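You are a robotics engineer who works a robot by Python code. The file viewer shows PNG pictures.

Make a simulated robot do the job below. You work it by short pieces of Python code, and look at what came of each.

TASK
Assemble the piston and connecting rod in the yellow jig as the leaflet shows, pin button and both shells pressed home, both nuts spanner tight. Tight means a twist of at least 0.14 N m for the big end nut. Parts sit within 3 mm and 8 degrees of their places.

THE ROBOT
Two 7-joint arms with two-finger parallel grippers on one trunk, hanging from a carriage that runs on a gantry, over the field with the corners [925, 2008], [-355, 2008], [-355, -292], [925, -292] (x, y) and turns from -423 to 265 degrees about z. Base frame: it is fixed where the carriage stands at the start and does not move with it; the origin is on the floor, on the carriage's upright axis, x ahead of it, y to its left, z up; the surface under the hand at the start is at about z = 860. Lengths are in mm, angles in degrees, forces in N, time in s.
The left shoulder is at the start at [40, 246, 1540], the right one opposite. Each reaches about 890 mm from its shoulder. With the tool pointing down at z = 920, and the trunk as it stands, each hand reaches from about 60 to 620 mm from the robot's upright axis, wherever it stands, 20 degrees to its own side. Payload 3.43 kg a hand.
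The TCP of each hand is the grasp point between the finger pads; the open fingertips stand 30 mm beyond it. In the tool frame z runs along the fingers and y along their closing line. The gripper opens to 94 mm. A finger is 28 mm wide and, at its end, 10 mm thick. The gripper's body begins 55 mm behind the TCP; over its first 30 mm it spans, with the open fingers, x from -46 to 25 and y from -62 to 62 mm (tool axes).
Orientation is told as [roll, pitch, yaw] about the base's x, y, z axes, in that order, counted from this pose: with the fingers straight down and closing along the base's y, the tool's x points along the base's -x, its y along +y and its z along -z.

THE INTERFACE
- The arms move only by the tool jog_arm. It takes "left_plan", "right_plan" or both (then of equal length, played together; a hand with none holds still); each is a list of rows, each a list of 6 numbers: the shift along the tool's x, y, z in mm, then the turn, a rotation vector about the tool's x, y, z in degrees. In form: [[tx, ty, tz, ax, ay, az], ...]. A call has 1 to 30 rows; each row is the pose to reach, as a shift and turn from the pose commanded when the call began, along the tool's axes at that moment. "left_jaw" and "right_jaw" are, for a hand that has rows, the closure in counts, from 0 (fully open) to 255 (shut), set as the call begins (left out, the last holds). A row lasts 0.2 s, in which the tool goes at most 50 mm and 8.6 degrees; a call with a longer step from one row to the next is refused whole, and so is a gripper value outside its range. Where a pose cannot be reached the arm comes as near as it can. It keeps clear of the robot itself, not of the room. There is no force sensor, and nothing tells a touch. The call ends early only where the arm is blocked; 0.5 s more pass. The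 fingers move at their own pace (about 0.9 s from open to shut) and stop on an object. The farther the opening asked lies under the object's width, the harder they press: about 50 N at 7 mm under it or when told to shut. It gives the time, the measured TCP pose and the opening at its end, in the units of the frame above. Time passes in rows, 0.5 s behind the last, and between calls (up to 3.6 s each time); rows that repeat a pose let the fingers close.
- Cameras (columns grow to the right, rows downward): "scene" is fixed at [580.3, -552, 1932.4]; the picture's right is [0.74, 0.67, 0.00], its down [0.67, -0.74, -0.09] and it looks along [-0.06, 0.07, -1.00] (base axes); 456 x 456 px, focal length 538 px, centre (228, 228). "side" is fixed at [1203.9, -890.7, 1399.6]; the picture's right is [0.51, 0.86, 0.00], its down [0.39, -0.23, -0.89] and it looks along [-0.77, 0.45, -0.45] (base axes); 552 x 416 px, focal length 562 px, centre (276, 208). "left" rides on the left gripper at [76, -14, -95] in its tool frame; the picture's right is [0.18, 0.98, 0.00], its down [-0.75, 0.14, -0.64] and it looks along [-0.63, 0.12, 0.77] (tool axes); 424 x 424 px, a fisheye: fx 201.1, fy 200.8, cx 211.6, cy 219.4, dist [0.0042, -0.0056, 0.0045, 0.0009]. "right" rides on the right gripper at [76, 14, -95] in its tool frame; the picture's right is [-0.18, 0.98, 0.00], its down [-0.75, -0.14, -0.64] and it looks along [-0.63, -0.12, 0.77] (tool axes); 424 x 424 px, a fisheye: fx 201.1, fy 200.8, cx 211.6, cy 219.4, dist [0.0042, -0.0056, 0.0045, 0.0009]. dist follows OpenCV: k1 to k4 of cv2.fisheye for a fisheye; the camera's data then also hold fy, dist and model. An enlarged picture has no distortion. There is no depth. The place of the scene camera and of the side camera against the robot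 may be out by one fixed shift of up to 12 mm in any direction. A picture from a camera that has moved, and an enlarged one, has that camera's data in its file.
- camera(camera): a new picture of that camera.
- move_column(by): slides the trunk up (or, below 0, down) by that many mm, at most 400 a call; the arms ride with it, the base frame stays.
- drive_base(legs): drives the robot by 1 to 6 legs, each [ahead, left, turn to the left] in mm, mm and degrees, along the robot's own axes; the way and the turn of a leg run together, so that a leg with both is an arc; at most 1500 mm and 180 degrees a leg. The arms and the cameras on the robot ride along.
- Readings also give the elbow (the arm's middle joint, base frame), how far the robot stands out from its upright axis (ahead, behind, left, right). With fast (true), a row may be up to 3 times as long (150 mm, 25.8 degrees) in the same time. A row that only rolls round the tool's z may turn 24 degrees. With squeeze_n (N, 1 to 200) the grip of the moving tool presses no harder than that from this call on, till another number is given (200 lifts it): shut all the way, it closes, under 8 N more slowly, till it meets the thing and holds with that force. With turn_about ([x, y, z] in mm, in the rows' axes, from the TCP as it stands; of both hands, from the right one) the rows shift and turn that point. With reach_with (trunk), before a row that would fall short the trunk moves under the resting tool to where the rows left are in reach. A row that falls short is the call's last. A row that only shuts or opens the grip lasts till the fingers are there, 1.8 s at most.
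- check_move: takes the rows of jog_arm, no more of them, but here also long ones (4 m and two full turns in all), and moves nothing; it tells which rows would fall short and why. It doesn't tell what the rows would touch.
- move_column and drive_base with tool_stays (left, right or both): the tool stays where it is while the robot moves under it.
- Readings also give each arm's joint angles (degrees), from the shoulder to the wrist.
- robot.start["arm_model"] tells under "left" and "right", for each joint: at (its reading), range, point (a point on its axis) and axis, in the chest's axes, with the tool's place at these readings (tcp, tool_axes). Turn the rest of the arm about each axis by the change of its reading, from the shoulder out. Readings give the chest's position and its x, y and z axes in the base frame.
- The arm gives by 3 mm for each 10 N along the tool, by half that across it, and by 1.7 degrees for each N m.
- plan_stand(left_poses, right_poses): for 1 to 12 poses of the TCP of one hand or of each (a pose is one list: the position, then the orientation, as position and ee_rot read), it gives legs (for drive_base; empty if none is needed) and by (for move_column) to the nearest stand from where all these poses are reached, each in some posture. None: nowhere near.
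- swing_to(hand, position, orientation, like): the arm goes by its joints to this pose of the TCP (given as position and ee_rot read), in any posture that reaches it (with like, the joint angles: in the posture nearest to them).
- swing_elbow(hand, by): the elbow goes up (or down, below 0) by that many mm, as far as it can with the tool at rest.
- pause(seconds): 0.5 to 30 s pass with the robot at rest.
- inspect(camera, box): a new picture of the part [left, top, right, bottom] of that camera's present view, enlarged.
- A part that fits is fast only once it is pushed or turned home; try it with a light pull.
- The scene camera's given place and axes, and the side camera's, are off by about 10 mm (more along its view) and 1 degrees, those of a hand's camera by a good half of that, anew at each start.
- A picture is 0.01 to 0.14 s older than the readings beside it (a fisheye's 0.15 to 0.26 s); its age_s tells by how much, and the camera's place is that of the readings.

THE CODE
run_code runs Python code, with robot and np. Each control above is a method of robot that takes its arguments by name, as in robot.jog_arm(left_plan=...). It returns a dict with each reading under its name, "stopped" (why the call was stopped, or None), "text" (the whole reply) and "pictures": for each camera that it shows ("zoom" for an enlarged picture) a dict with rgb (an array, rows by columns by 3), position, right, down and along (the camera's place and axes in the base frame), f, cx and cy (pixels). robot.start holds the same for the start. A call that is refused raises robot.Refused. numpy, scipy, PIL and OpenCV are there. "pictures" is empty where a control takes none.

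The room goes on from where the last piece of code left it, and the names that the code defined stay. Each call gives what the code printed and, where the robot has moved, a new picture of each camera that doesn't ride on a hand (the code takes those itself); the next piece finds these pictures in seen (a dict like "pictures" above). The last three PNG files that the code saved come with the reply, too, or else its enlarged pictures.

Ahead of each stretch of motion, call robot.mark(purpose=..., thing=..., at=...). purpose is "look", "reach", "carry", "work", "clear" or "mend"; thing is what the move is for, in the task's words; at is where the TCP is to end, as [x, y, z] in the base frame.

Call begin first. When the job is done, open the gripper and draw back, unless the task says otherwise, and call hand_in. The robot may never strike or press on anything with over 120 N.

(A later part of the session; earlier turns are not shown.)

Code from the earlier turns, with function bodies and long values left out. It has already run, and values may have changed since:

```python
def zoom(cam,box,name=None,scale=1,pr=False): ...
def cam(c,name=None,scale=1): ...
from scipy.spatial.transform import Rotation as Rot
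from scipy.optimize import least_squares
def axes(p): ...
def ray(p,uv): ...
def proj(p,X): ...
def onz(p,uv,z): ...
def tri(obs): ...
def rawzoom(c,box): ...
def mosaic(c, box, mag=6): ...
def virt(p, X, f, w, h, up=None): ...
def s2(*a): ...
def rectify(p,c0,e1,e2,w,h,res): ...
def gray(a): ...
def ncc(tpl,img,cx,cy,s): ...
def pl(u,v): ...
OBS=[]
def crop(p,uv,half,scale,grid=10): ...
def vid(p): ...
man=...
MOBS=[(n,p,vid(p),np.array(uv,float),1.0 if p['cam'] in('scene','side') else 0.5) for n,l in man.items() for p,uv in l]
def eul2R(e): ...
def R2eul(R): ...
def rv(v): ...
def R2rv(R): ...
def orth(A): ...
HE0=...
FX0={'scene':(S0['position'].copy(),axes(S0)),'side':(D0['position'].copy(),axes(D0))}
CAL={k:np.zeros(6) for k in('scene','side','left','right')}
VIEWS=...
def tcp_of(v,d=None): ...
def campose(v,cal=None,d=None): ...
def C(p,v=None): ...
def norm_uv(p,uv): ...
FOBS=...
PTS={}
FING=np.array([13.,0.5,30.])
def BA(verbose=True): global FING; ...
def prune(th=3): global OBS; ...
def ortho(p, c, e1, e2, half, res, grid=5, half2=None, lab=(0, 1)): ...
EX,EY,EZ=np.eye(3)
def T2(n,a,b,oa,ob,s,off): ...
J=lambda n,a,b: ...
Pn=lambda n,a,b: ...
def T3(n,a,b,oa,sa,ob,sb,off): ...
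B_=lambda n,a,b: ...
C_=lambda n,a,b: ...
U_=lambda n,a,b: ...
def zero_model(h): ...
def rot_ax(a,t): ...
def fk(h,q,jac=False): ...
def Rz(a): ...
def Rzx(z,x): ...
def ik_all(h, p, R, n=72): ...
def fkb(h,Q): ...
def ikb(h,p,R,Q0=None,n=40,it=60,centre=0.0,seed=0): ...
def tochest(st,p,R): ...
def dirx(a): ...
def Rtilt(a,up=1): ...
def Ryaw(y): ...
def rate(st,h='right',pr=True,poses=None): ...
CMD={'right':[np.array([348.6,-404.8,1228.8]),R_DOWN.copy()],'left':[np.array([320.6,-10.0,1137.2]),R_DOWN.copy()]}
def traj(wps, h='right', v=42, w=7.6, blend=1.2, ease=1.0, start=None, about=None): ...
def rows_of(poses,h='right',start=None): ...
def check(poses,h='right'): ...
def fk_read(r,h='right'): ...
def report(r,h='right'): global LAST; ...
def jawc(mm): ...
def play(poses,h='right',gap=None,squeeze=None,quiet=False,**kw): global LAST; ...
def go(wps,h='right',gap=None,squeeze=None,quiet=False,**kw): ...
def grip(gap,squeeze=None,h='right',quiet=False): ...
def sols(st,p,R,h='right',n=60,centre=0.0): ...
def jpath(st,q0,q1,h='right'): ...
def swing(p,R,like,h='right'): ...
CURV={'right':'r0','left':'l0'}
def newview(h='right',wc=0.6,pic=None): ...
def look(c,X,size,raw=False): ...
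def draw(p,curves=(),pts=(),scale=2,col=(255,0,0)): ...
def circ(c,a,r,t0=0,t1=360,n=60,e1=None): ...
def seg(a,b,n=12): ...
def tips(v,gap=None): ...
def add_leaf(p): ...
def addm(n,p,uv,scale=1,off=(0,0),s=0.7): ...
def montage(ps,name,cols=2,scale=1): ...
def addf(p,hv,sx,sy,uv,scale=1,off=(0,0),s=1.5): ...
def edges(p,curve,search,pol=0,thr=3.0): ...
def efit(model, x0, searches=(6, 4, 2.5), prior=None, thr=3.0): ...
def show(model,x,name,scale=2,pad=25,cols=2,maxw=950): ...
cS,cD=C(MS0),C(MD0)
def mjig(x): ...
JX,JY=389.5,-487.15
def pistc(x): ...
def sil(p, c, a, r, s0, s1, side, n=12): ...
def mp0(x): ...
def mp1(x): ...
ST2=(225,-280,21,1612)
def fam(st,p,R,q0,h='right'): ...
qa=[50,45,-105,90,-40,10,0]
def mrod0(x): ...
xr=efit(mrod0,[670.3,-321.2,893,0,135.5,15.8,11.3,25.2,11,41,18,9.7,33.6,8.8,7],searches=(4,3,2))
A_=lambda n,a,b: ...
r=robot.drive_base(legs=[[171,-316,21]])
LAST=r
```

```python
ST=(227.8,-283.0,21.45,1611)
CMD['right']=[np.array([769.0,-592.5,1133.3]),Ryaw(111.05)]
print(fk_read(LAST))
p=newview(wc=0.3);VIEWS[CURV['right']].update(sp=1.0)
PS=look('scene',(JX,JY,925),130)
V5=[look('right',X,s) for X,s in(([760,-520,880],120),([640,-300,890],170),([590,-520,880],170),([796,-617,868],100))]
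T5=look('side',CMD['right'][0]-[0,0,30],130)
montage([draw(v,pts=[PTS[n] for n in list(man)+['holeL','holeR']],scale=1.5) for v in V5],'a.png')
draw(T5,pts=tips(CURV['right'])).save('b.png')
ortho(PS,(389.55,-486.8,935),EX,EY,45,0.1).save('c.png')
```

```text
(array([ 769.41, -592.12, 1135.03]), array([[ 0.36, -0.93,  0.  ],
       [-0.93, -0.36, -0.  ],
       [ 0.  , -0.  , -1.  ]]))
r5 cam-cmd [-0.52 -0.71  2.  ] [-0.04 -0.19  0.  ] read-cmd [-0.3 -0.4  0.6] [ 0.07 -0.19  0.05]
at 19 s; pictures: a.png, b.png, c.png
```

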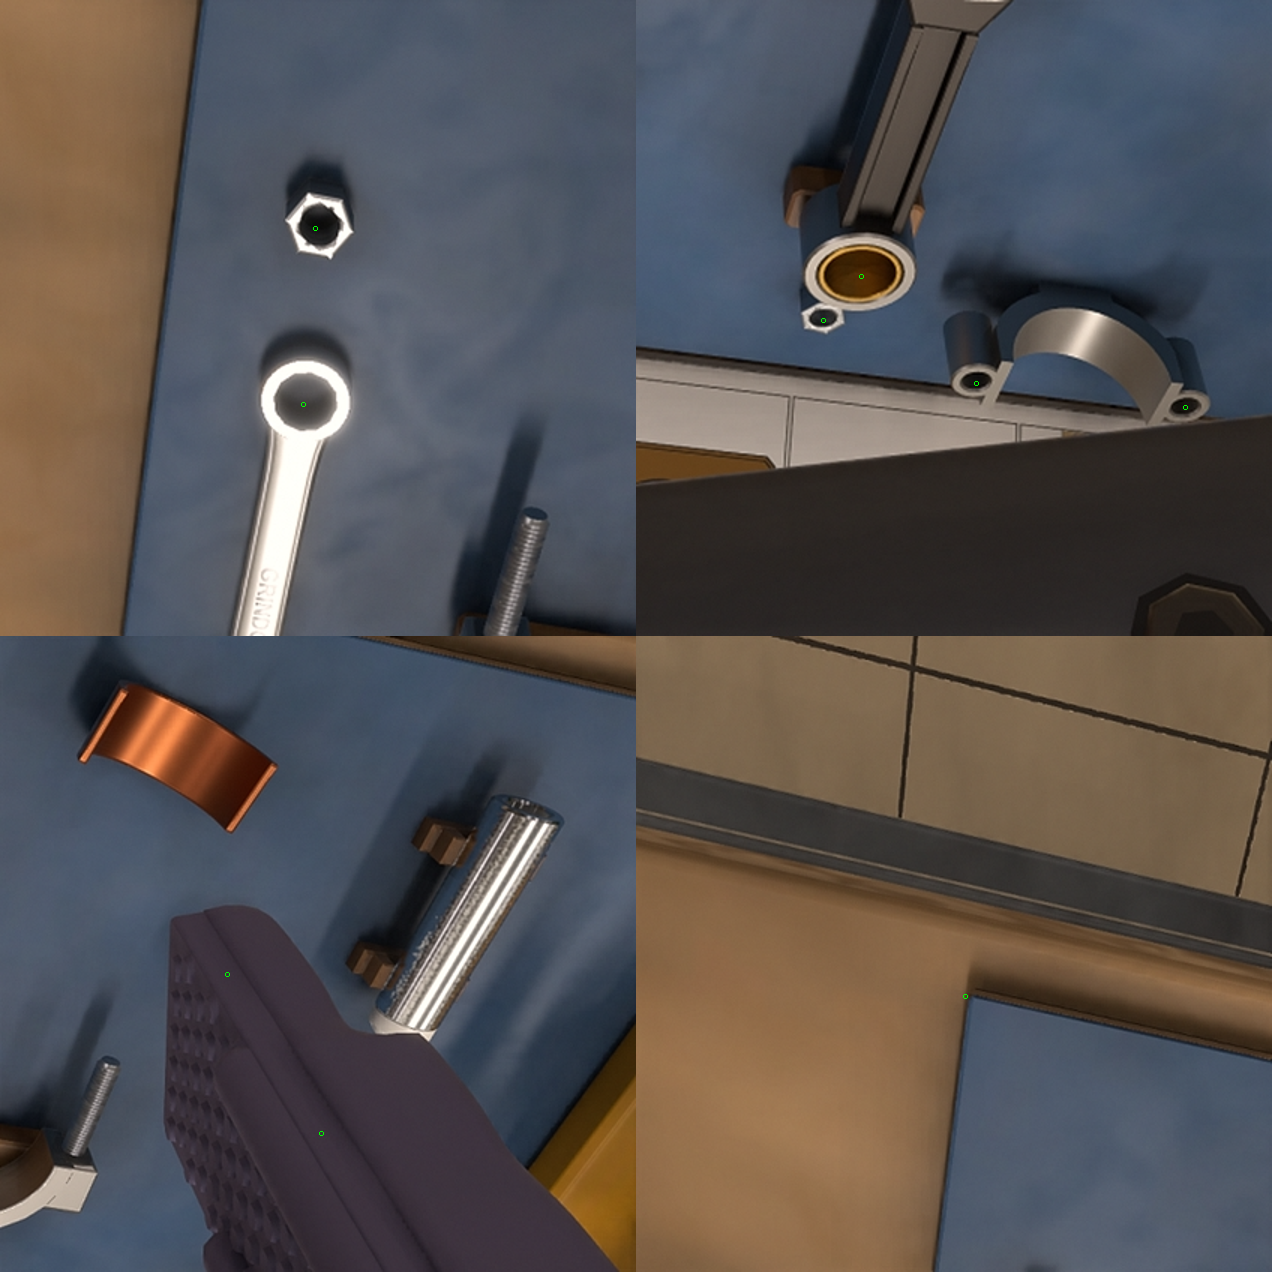

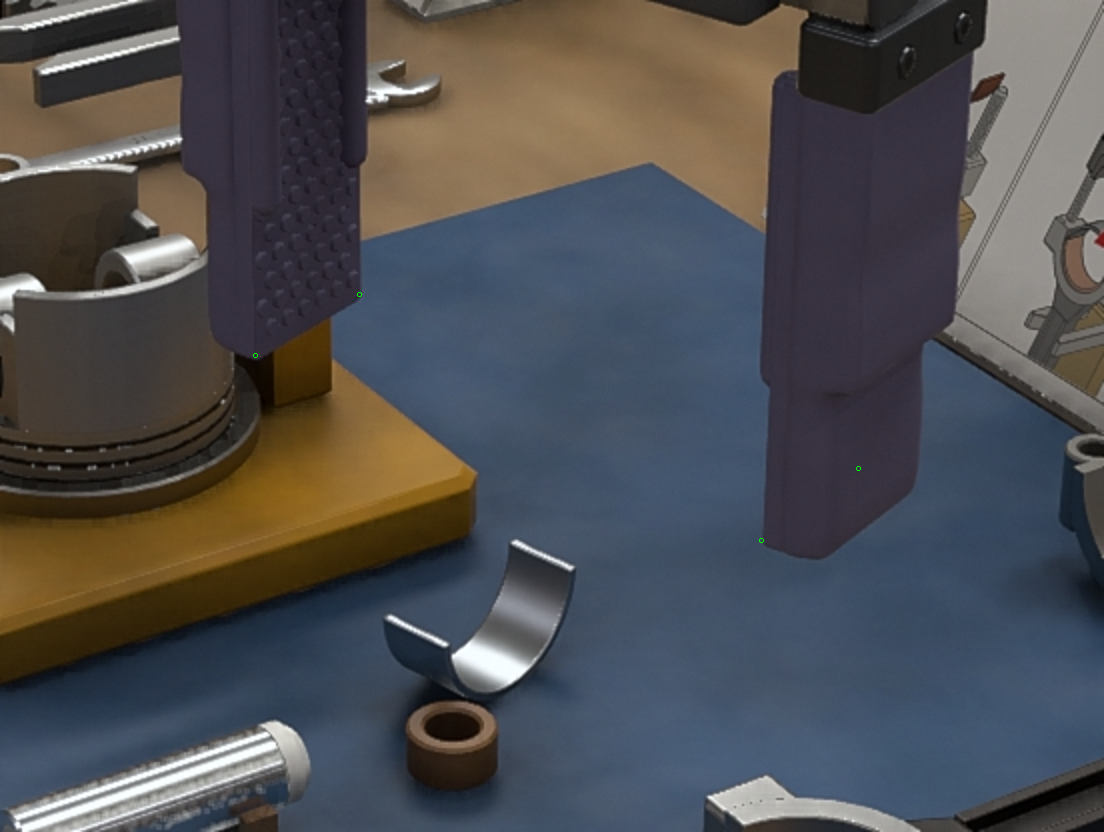

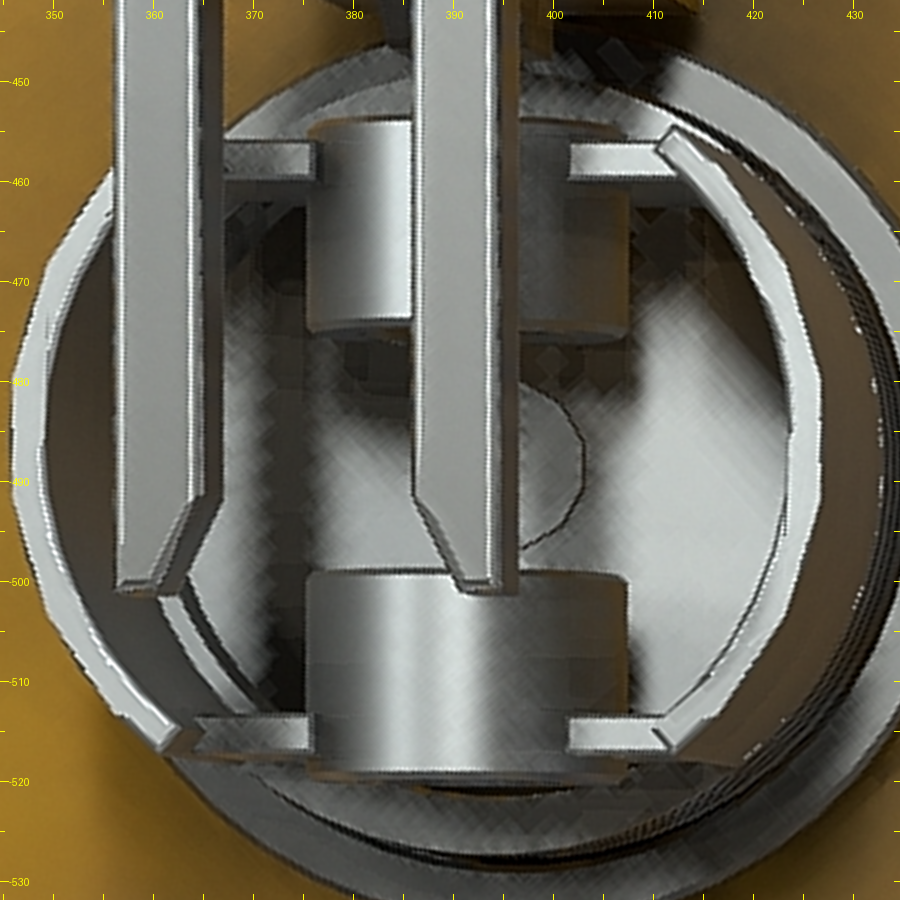

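```python
addm('nutA',V5[0],(319,225),1.5);addm('spring',V5[0],(305.5,401),1.5)
for n,uv in(('small',(860,272)),('nutB',(823,317)),('holeR',(975.5,381)),('holeL',(1185,405))): addm(n,V5[1],uv,1.5,(636,0))
addm('matNR',V5[3],(966,994),1.5,(636,636),1.5)
addf(T5,'r5',1,1,(255,360),2,s=2);addf(T5,'r5',-1,1,(360,299),2);addf(T5,'r5',1,-1,(764,545),2)
FRZ={c:CAL[c].copy() for c in FX0}
import inspect as _i
def BA2(hand='right',use=None):
    # fixed cameras and points frozen: hand-eye and view poses only
    vs=[v for v in VIEWS if VIEWS[v]['hand']==hand and (any(o[2]==v for o in OBS+MOBS) or any(o[2]==v for o in FOBS))]
    ob=[o for o in OBS+MOBS if o[2] in vs and o[0] in PTS];fo=[o for o in FOBS if o[2] in vs]
    def res(x):
        cal=dict(CAL);cal[hand]=x[:6];dv={v:x[6+6*i:12+6*i] for i,v in enumerate(vs)};cp={v:campose(v,cal,dv.get(v)) for v in vs+list(FX0)};r=[]
        def pr(p,v,X):
            c=(X-cp[v][0])@cp[v][1];return np.array([p['cx']+p['f']*c[0]/c[2],p['cy']+p['f']*c[1]/c[2]])
        for o in ob: r.append((pr(o[1],o[2],PTS[o[0]])-o[3])/o[4])
        for o in fo:
            p,R=tcp_of(o[2],dv[o[2]]);r.append((pr(o[0],o[1],p+R@[o[3]*FING[0],o[4]*(VIEWS[o[2]]['gap']/2+FING[1]),FING[2]])-o[5])/o[6])
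        r+=[x[:6]/[4,4,4,.5,.5,.5]]+[dv[v]/([VIEWS[v]['sp']]*3+[VIEWS[v]['sr']]*3) for v in vs]
        return np.concatenate(r)
    s=least_squares(res,np.concatenate([CAL[hand]]+[VIEWS[v]['d'] for v in vs]),loss='soft_l1',f_scale=2);CAL[hand]=s.x[:6].copy();print('hand-eye',CAL[hand],'rms',np.sqrt((res(s.x)**2).mean()))
    for i,v in enumerate(vs): VIEWS[v]['d']=s.x[6+6*i:12+6*i].copy();print(v,VIEWS[v]['d'],tcp_of(v)[0],R2eul(tcp_of(v)[1]))
BA2()
```

```text
hand-eye [ 2.63  0.62  0.16 -0.08  0.34 -0.12] rms 0.47192584831873213
r0 [ 0.05 -0.23 -0.14 -0.03  0.08  0.02] [ 348.45 -405.03 1228.96] [-0.03  0.08  0.02]
r1 [-0.32  0.52 -0.58  0.16  0.36 -0.16] [ 415.04 -317.6  1079.07] [ 0.27  0.27 16.59]
r5 [ 0.5  -0.09 -0.32  0.07 -0.02  0.08] [ 769.21 -592.98 1133.89] [ -0.17  -0.02 111.15]
at 19 s; pictures: none, as the robot has not moved
```

```python
CMD['right']=[np.array([769.2,-592.8,1133.7]),Ryaw(111.1)]
Rr=Rtilt(35,-1);zr_=Rr[:,2];Gr=np.array([670.65,-447.2,893.2]);pr_=Gr-23*zr_
tr=traj([(pr_-55*zr_,Rr),(pr_,Rr,22)])
print(len(tr));check(tr);play(tr)
p=newview()
def rodcurves(c,R):
    # c small-end centre; R columns: u (lateral), v (toward small end), w (bore axis)
    u,v,w=R.T;B=c-v*135
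    o=[circ(c+w*s*11.1,w,15.8) for s in(-1,1)]+[circ(B+w*s*11,w,25,0,180,e1=u*np.sign(np.cross(w,u)@v)) for s in(-1,1)]
    for s in(-1,1):
        o.append(np.array([B+u*s*41+v*a+w*b for a,b in((0,10),(17.7,10),(17.7,-10),(0,-10),(0,10))]));o.append(circ(B+u*s*33.6-v*35,v,3.5))
        for t in(-1,1): o.append(seg(c+u*s*8.7+w*t*7.2-v*14,c+u*s*8.7+w*t*7.2-v*90))
    return o
rc=rodcurves(np.array([670.5,-321.26,893.2]),np.eye(3))
ims=[draw(look(c,Gr,s),rc,tips(CURV['right']),scale=1.5) for c,s in(('right',130),('side',130),('scene',130))]
montage(ims,'a.png')
```

```text
10
every row is in reach
t 21.3 stop None cmd [ 670.65 -460.39  912.04] read-cmd [ 1.35 -3.11  1.86] fk-cmd [ 1.67 -3.54  0.03] rot [ 0.   -0.25  0.03] gap 93.8
   q [36.5, 48.1, -108.8, 62.2, 0.1, 20.5, 40.1] elbow [566.6, -664.9, 1404.6] chest [228.9, -283.1, 1609.7]
r6 cam-cmd [ 1.24 -3.69 -0.  ] [-0.1  -0.31  0.14] read-cmd [ 1.35 -3.11  1.86] [ 0.   -0.25  0.03]
at 21 s; pictures: scene, side, a.png
```

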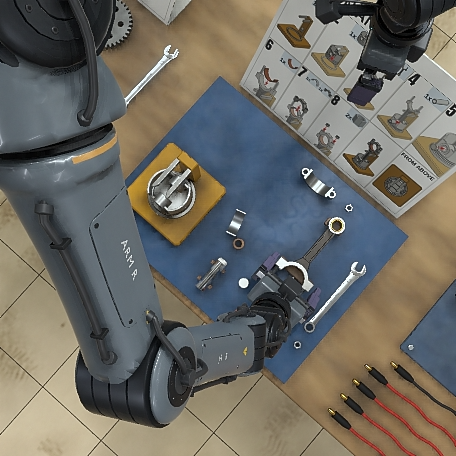

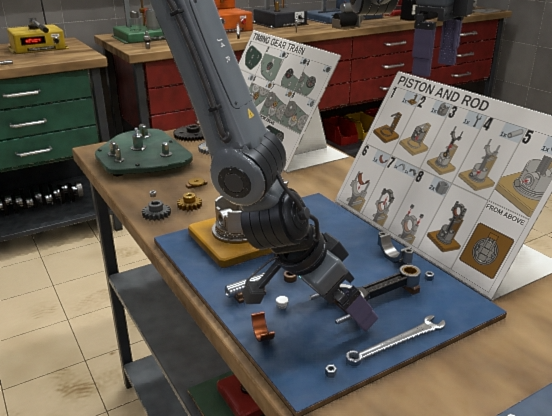

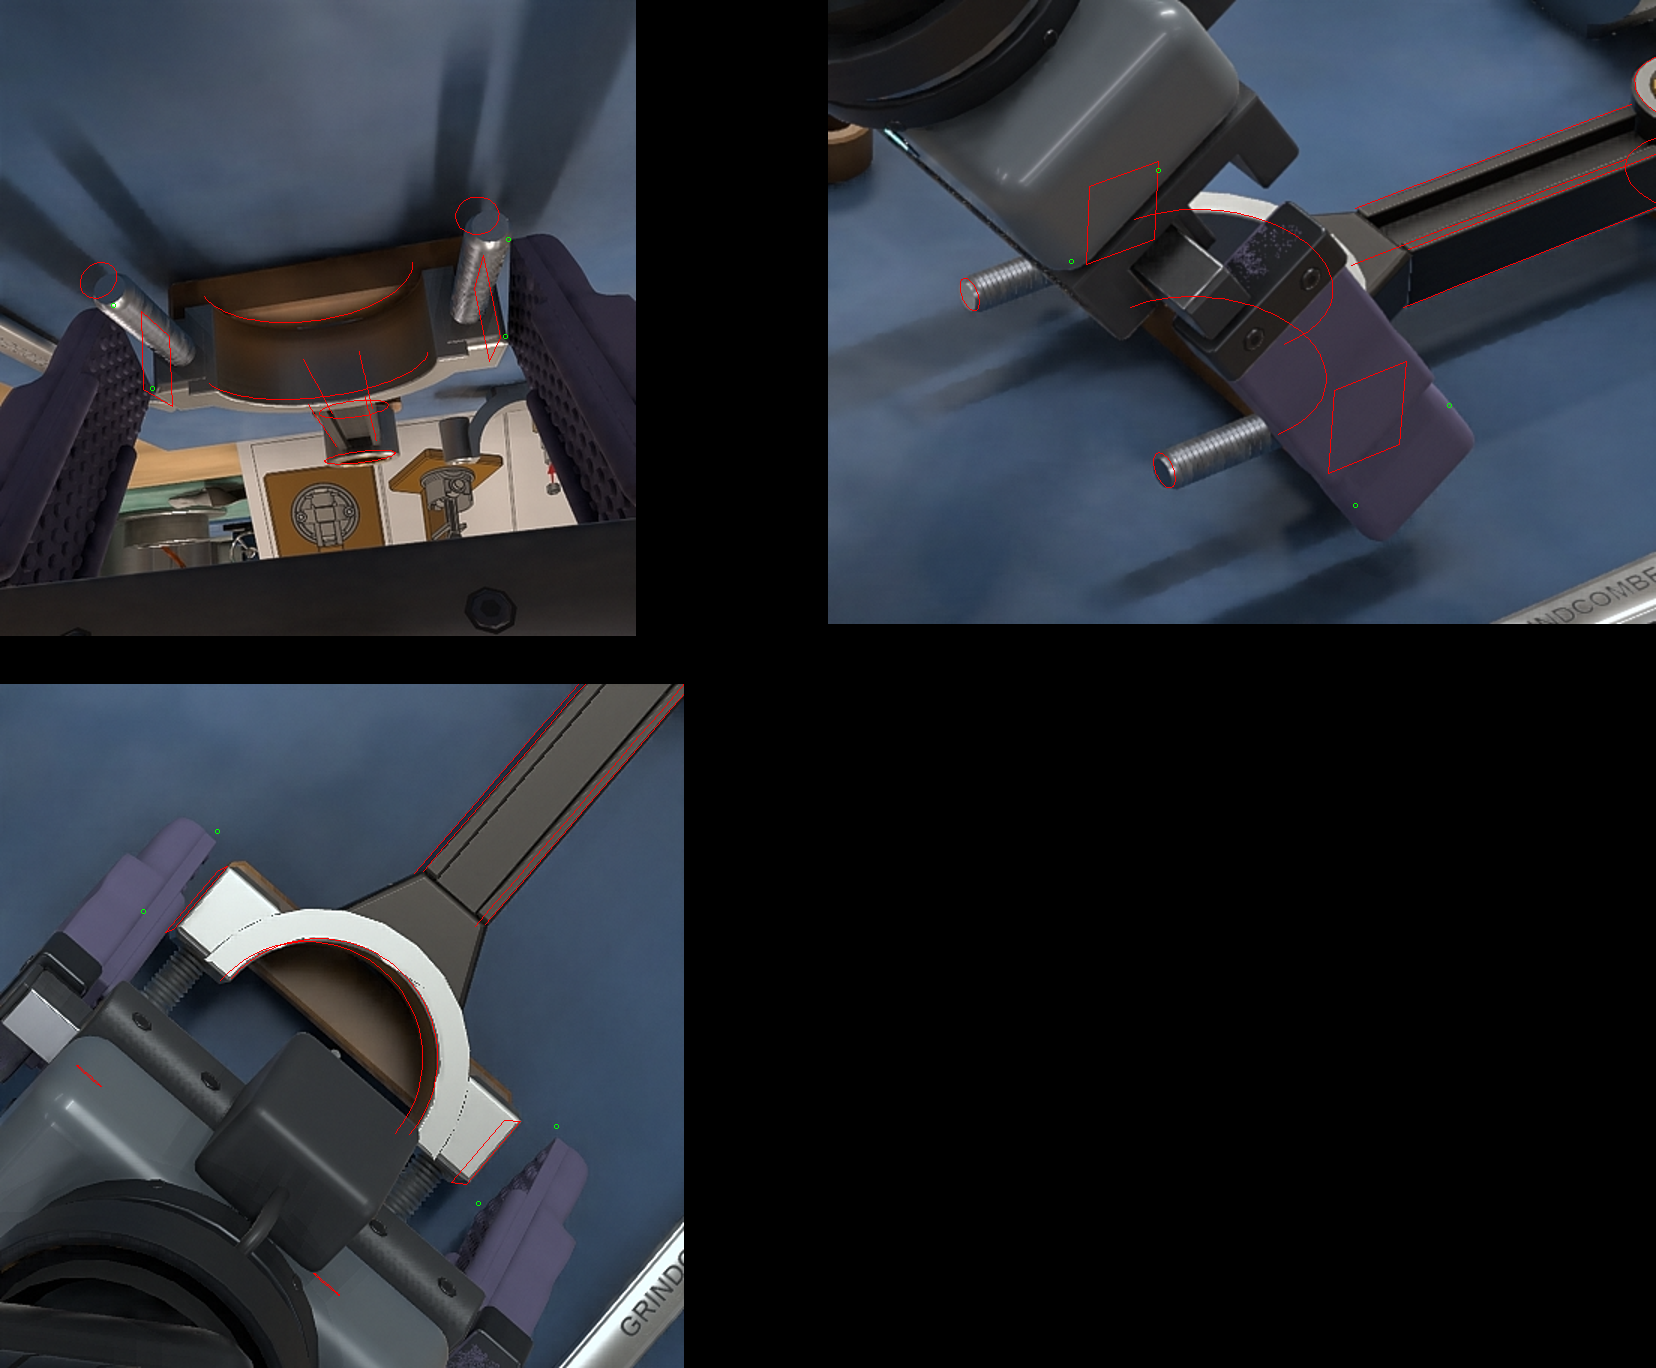

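```python
def est(h='right',pic=None):
    p=pic or cam(h);pr=np.array(LAST[h+'_position']);Rr_=eul2R(LAST[h+'_ee_rot']);Rc=axes(p)@HE0[h][1].T;pc=p['position']-Rc@HE0[h][0];pf,Rf=fk_read(LAST,h)
    return (pr+pc+pf)/3,Rot.from_matrix(np.array([Rr_,Rc,Rf])).mean().as_matrix(),p
def newview(h='right',pic=None,pr=True):
    pos,R,p=est(h,pic);n=h[0]+str(len([v for v in VIEWS if v[0]==h[0]]))
    VIEWS[n]=dict(hand=h,p=pos,R=R,sp=0.6,sr=0.15,d=np.zeros(6),gap=LAST[h+'_finger_gap']);CURV[h]=n;p['vid']=n;p['cam']=h
    if pr: print(n,'est',pos,'est-cmd',pos-CMD[h][0],R2rv(R@CMD[h][1].T))
    return p
CMD['right'][0]=CMD['right'][0]+[1.3,-3.0,0.3]
tr=traj([(pr_,Rr,2.5)],blend=0.5)
play(tr+[tr[-1]]*4,gap=0,squeeze=60)
p=newview()
ims=[draw(look(c,Gr,s),rc,tips(CURV['right']),scale=1.5) for c,s in(('right',130),('scene',130))]
montage(ims,'a.png')
```

```text
t 22.8 stop None cmd [ 670.65 -460.39  912.04] read-cmd [-0.95  0.79  1.36] fk-cmd [-0.96  0.99 -0.15] rot [-0.1  -0.25  0.03] gap 81.3
   q [36.4, 48.0, -108.6, 62.9, 0.0, 19.6, 40.1] elbow [565.8, -663.5, 1406.2] chest [228.9, -283.2, 1609.7]
r7 est [ 669.41 -459.71  912.67] est-cmd [-1.24  0.68  0.63] [-0.1  -0.24  0.02]
at 23 s; pictures: scene, side, a.png
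```

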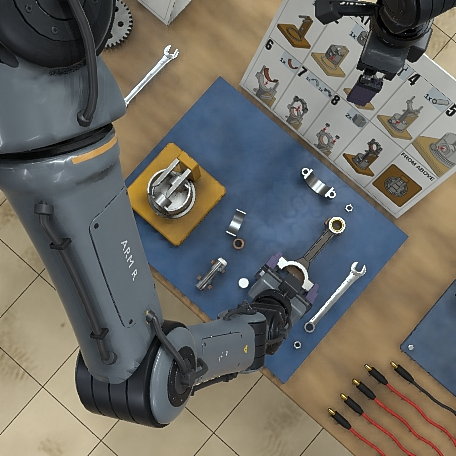

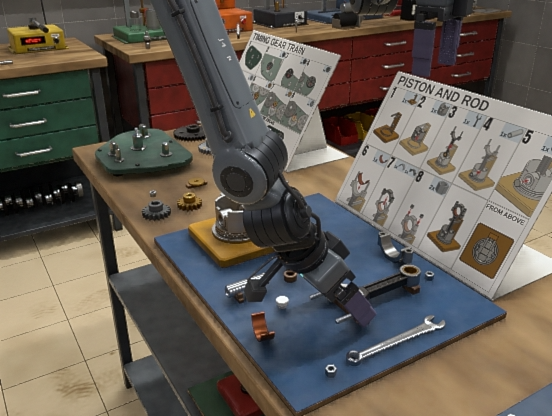

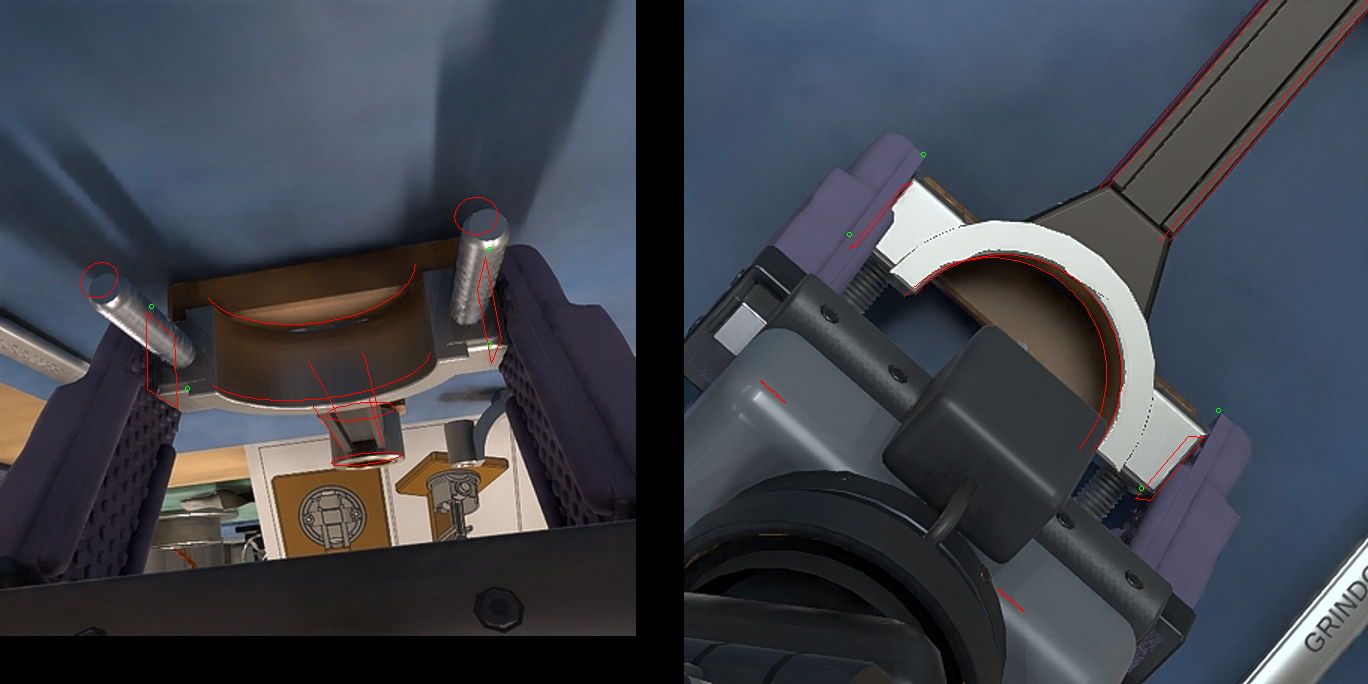

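```python
robot.mark(purpose='carry',thing='connecting rod',at=[JX,-505,1063])
GT=np.array([0,0,23.])
def Rroll(a,roll,up=-1): return Rtilt(a,up)@Rz(roll)
def atG(G,R,g=GT): return np.array(G,float)-R@g
wp=[(atG(Gr+[0,-3,45],Rr),Rr,22)]
for G,a,ro in(((655,-470,1010),40,-35),((615,-500,1070),45,-85),((545,-530,1092),50,-135),((450,-545,1093),55,-180),((JX,-540,1092),55,-180),((JX,-525,1092),55,-180)):
    R=Rroll(a,ro);wp.append((atG(G,R),R))
tr=traj(wp,w=8.2);print(len(tr))
sm=Rr.T@(np.array([670.5,-321.26,893.2])-pr_)
for p_,R_ in tr[::3]: print(p_,'small end',p_+R_@sm,'cam',p_+R_@[78,14,-95])
check(tr)
```

```text
28
[ 670.65 -460.97  920.73] small end [ 670.5  -321.84  901.89] cam [ 656.65 -579.36  953.81]
[ 666.2  -469.48  977.12] small end [ 648.73 -331.14  960.69] cam [ 665.38 -589.64 1006.54]
[ 655.41 -483.92 1024.17] small end [ 598.43 -356.92 1005.82] cam [ 686.68 -600.64 1050.71]
[ 637.17 -498.82 1053.76] small end [ 551.2  -393.07 1020.  ] cam [ 694.32 -602.97 1088.28]
[ 618.15 -513.76 1081.54] small end [ 516.5  -435.3  1024.76] cam [ 692.73 -599.15 1131.05]
[ 587.35 -528.65 1094.37] small end [ 488.51 -476.39 1009.44] cam [ 665.47 -594.3  1164.32]
[ 554.13 -543.53 1104.11] small end [ 473.88 -512.85  993.06] cam [ 623.49 -591.4  1194.68]
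[ 508.72 -553.81 1106.56] small end [ 461.49 -534.92  975.69] cam [ 556.72 -590.34 1214.57]
[ 458.53 -562.32 1106.24] small end [ 451.47 -544.39  967.17] cam [ 477.88 -595.23 1223.92]
[ 389.5  -543.84 1105.19] small end [ 389.65 -525.    966.06] cam [ 403.5  -576.92 1223.58]
every row is in reach
at 23 s; pictures: scene, side
```

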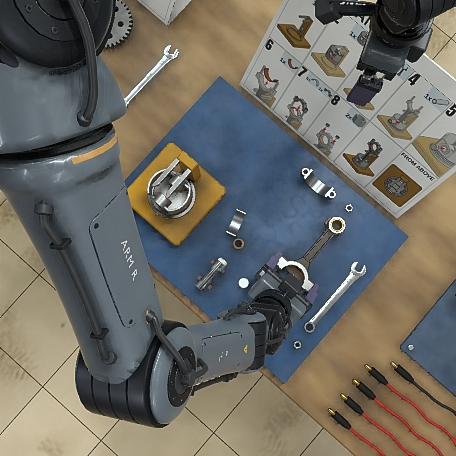

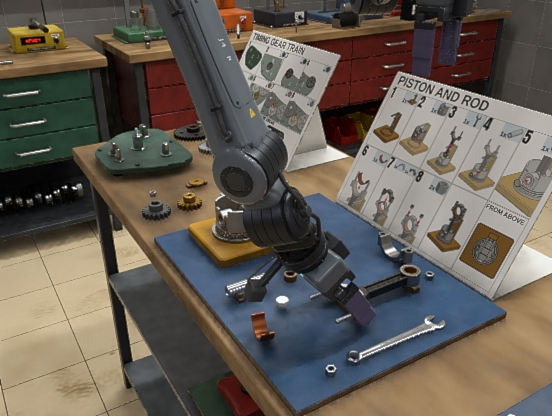

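```python
play(tr)
p=newview()
Tp,TR=tcp_of(CURV['right']);Rrod_t=Rr.T@np.eye(3);c_=Tp+TR@sm;R_=TR@Rrod_t
print(c_,R_)
rc=rodcurves(c_,R_)
K=[look('right',c_+[0,0,70],150),look('side',c_+[0,0,75],200),look('scene',c_+[0,0,75],150)]
montage([draw(k,rc,scale=1.7) for k in K],'a.png')
```

```text
t 28.9 stop None cmd [ 389.5  -543.84 1105.19] read-cmd [-2.6   3.34  1.71] fk-cmd [-1.47  2.53  1.33] rot [-0.1   0.12 -0.14] gap 81.3
   q [19.9, 81.8, -124.9, 110.6, 33.3, 24.8, -161.7] elbow [483.8, -803.5, 1538.5] chest [228.5, -283.5, 1612.8]
r8 est [ 387.24 -540.43 1106.79] est-cmd [-2.26  3.41  1.6 ] [-0.12  0.12 -0.2 ]
[ 387.16 -521.89  967.62] [[-1. -0. -0.]
 [ 0. -0. -1.]
 [ 0. -1.  0.]]
at 29 s; pictures: scene, side, a.png
```

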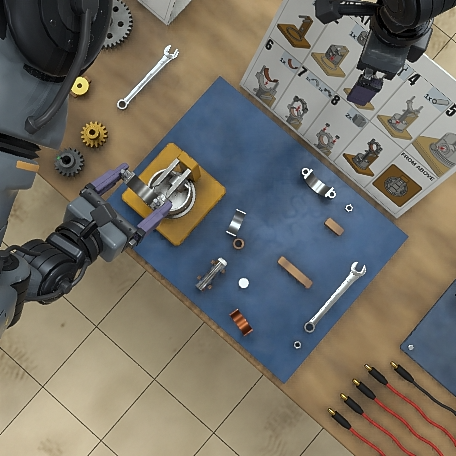

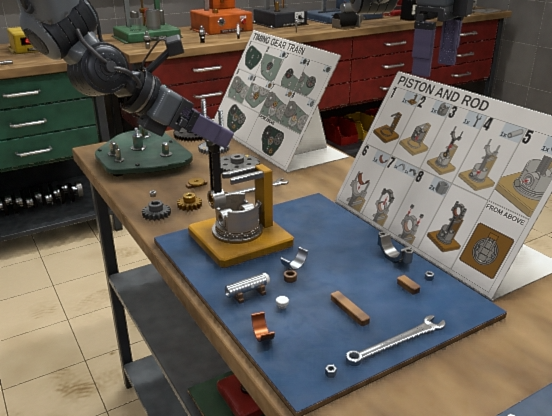

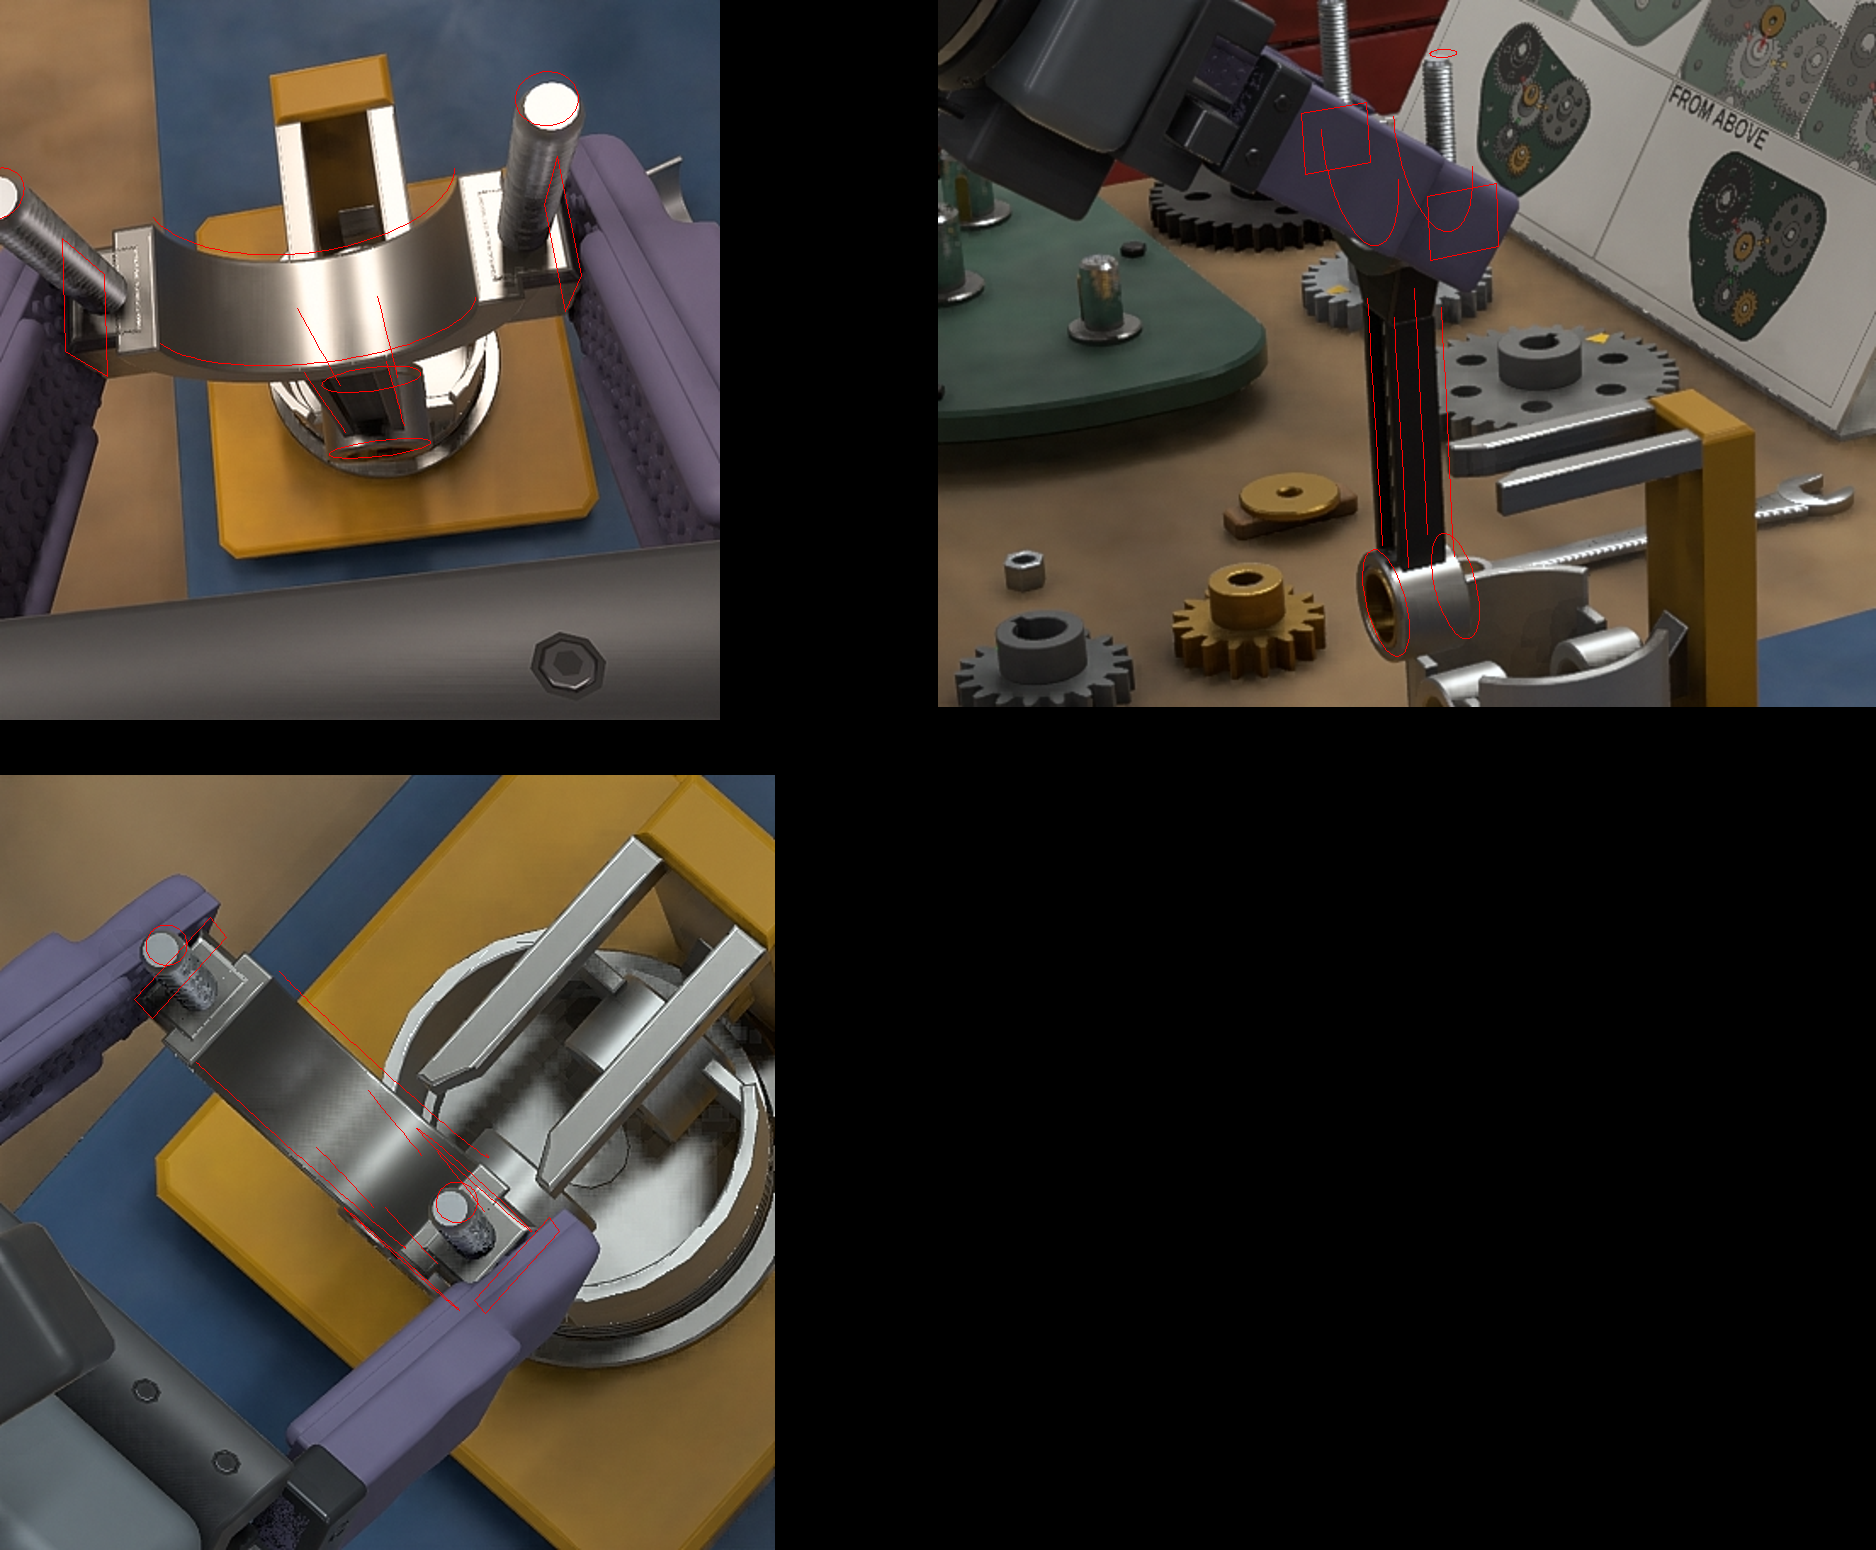

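```python
RV=np.array([[-1.,0,0],[0,0,-1],[0,-1,0]])  # upright rod: columns u,v,w
def rodpics(c):
    c=np.array(c,float);return dict(sl=look('side',c+[0,0,35],110),su=look('side',c+[0,0,140],110),sc=look('scene',c+[0,0,150],130))
def mrod(x,small=True):
    c=x[:3];R=rv(x[3:6])@RV;u,v,w=R.T;B=c-v*135;L,U,S=RP['sl'],RP['su'],RP['sc'];o=[]
    if small: o+=[(L,circ(c+w*10.6,w,15.9,30,200,e1=EZ))]
    o+=[(L,seg(c+u*8.6+w*7.1-v*25,c+u*8.6+w*7.1-v*88,25)),(L,seg(c-u*8.6-w*7.1-v*25,c-u*8.6-w*7.1-v*88,25))]
    if small: o+=[(L,sil(L,c,w,15.9,-9,9,1))]
    for s in(-1,1):
        o.append((S,circ(c+u*s*33.65-v*170.1,v,2.9,n=24)))
        for sd in(-1,1): o.append((U,sil(U,B+u*s*33.65,v,3.9,-32,-18,sd)))
        o.append((U,circ(c+u*s*33.65-v*170.1,v,2.9,n=24)))
        o.append((S,circ(B+w*s*11,w,25.1,30,150,e1=u*np.sign(np.cross(w,u)@v))))
    return o
RP=rodpics([386.5,-523,966])
xr=efit(mrod,[386.6,-523.2,966,0,0,0],searches=(6,4,2.5));show(mrod,xr,'a.png',cols=3,maxw=660)
```

```text
fit [ 386.42 -524.16  966.63   -0.38    0.19   -0.5 ] sd [0.19 0.1  0.07 0.04 0.06 0.08] n 302 med 0.36
at 29 s; pictures: a.png
```

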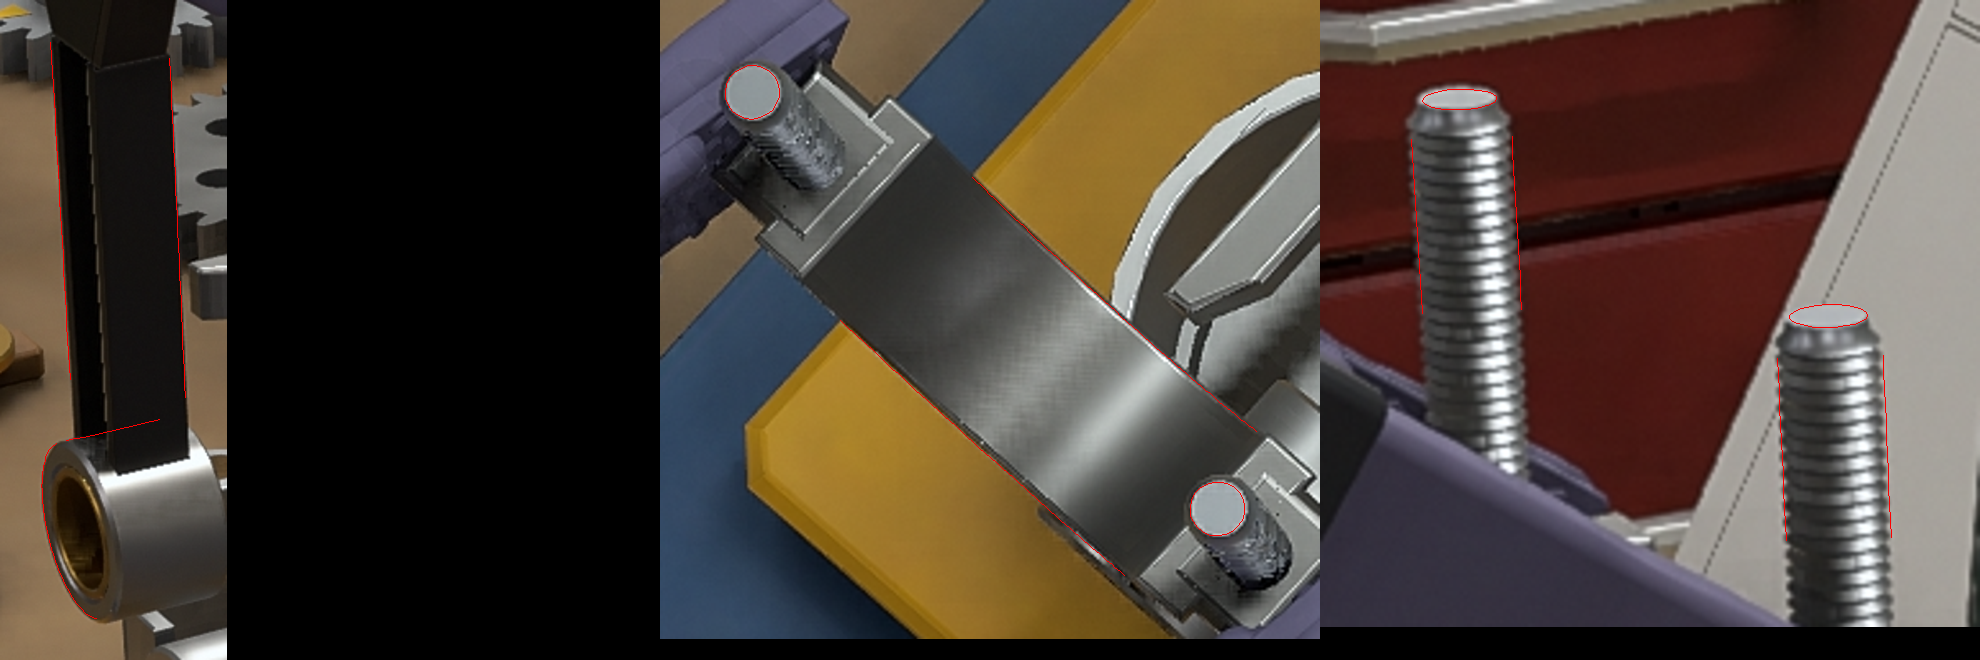

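```python
def moved(c,d,rot=(0,0,0),h='right',base=None):
    # command that shifts point c (base frame, rigid with the hand) by d and turns about it
    p,R=base or CMD[h];Q=rv(rot);c=np.array(c,float);return c+np.array(d,float)+Q@(p-c),Q@R
c0_=np.array([386.55,-524.2,966.6]);ro=(0.38,-0.12,0.5)
w1=moved(c0_,[2.95,7,-1],ro);w2=moved(c0_,[2.95,37.4,-7],ro)
go([(*w1,6),(*w2,10)])
RP=rodpics([JX,-486.8,959.6])
xr=efit(mrod,[JX,-486.8,959.6,0,0,0],searches=(6,4,2.5))
p=newview();rc=rodcurves(xr[:3],rv(xr[3:])@RV)
boss=[circ((389.55,-486.8+s*12,923.8),EY,16) for s in(-1,1)]
montage([draw(RP['sl'],rc+boss,scale=1.7),draw(look('scene',(JX,JY,940),80),rc+boss,scale=1.7),draw(look('right',(JX,JY,950),60),rc+boss,scale=1.7)],'a.png')
```

```text
t 30.5 stop None cmd [ 392.34 -507.33 1098.07] read-cmd [-2.84  2.83 -2.77] fk-cmd [-0.95  3.16 -0.13] rot [-0.28 -0.17 -0.21] gap 81.3
   q [20.5, 78.1, -123.3, 112.0, 32.0, 19.9, -162.3] elbow [491.6, -795.2, 1516.0] chest [228.5, -283.4, 1612.8]
fit [ 390.7  -487.09  959.5    -0.04   -0.18    0.07] sd [0.26 0.11 0.1  0.04 0.09 0.08] n 253 med 0.39
r9 est [ 390.3  -504.53 1096.89] est-cmd [-2.04  2.8  -1.18] [-0.3  -0.14 -0.26]
at 30 s; pictures: scene, side, a.png
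```

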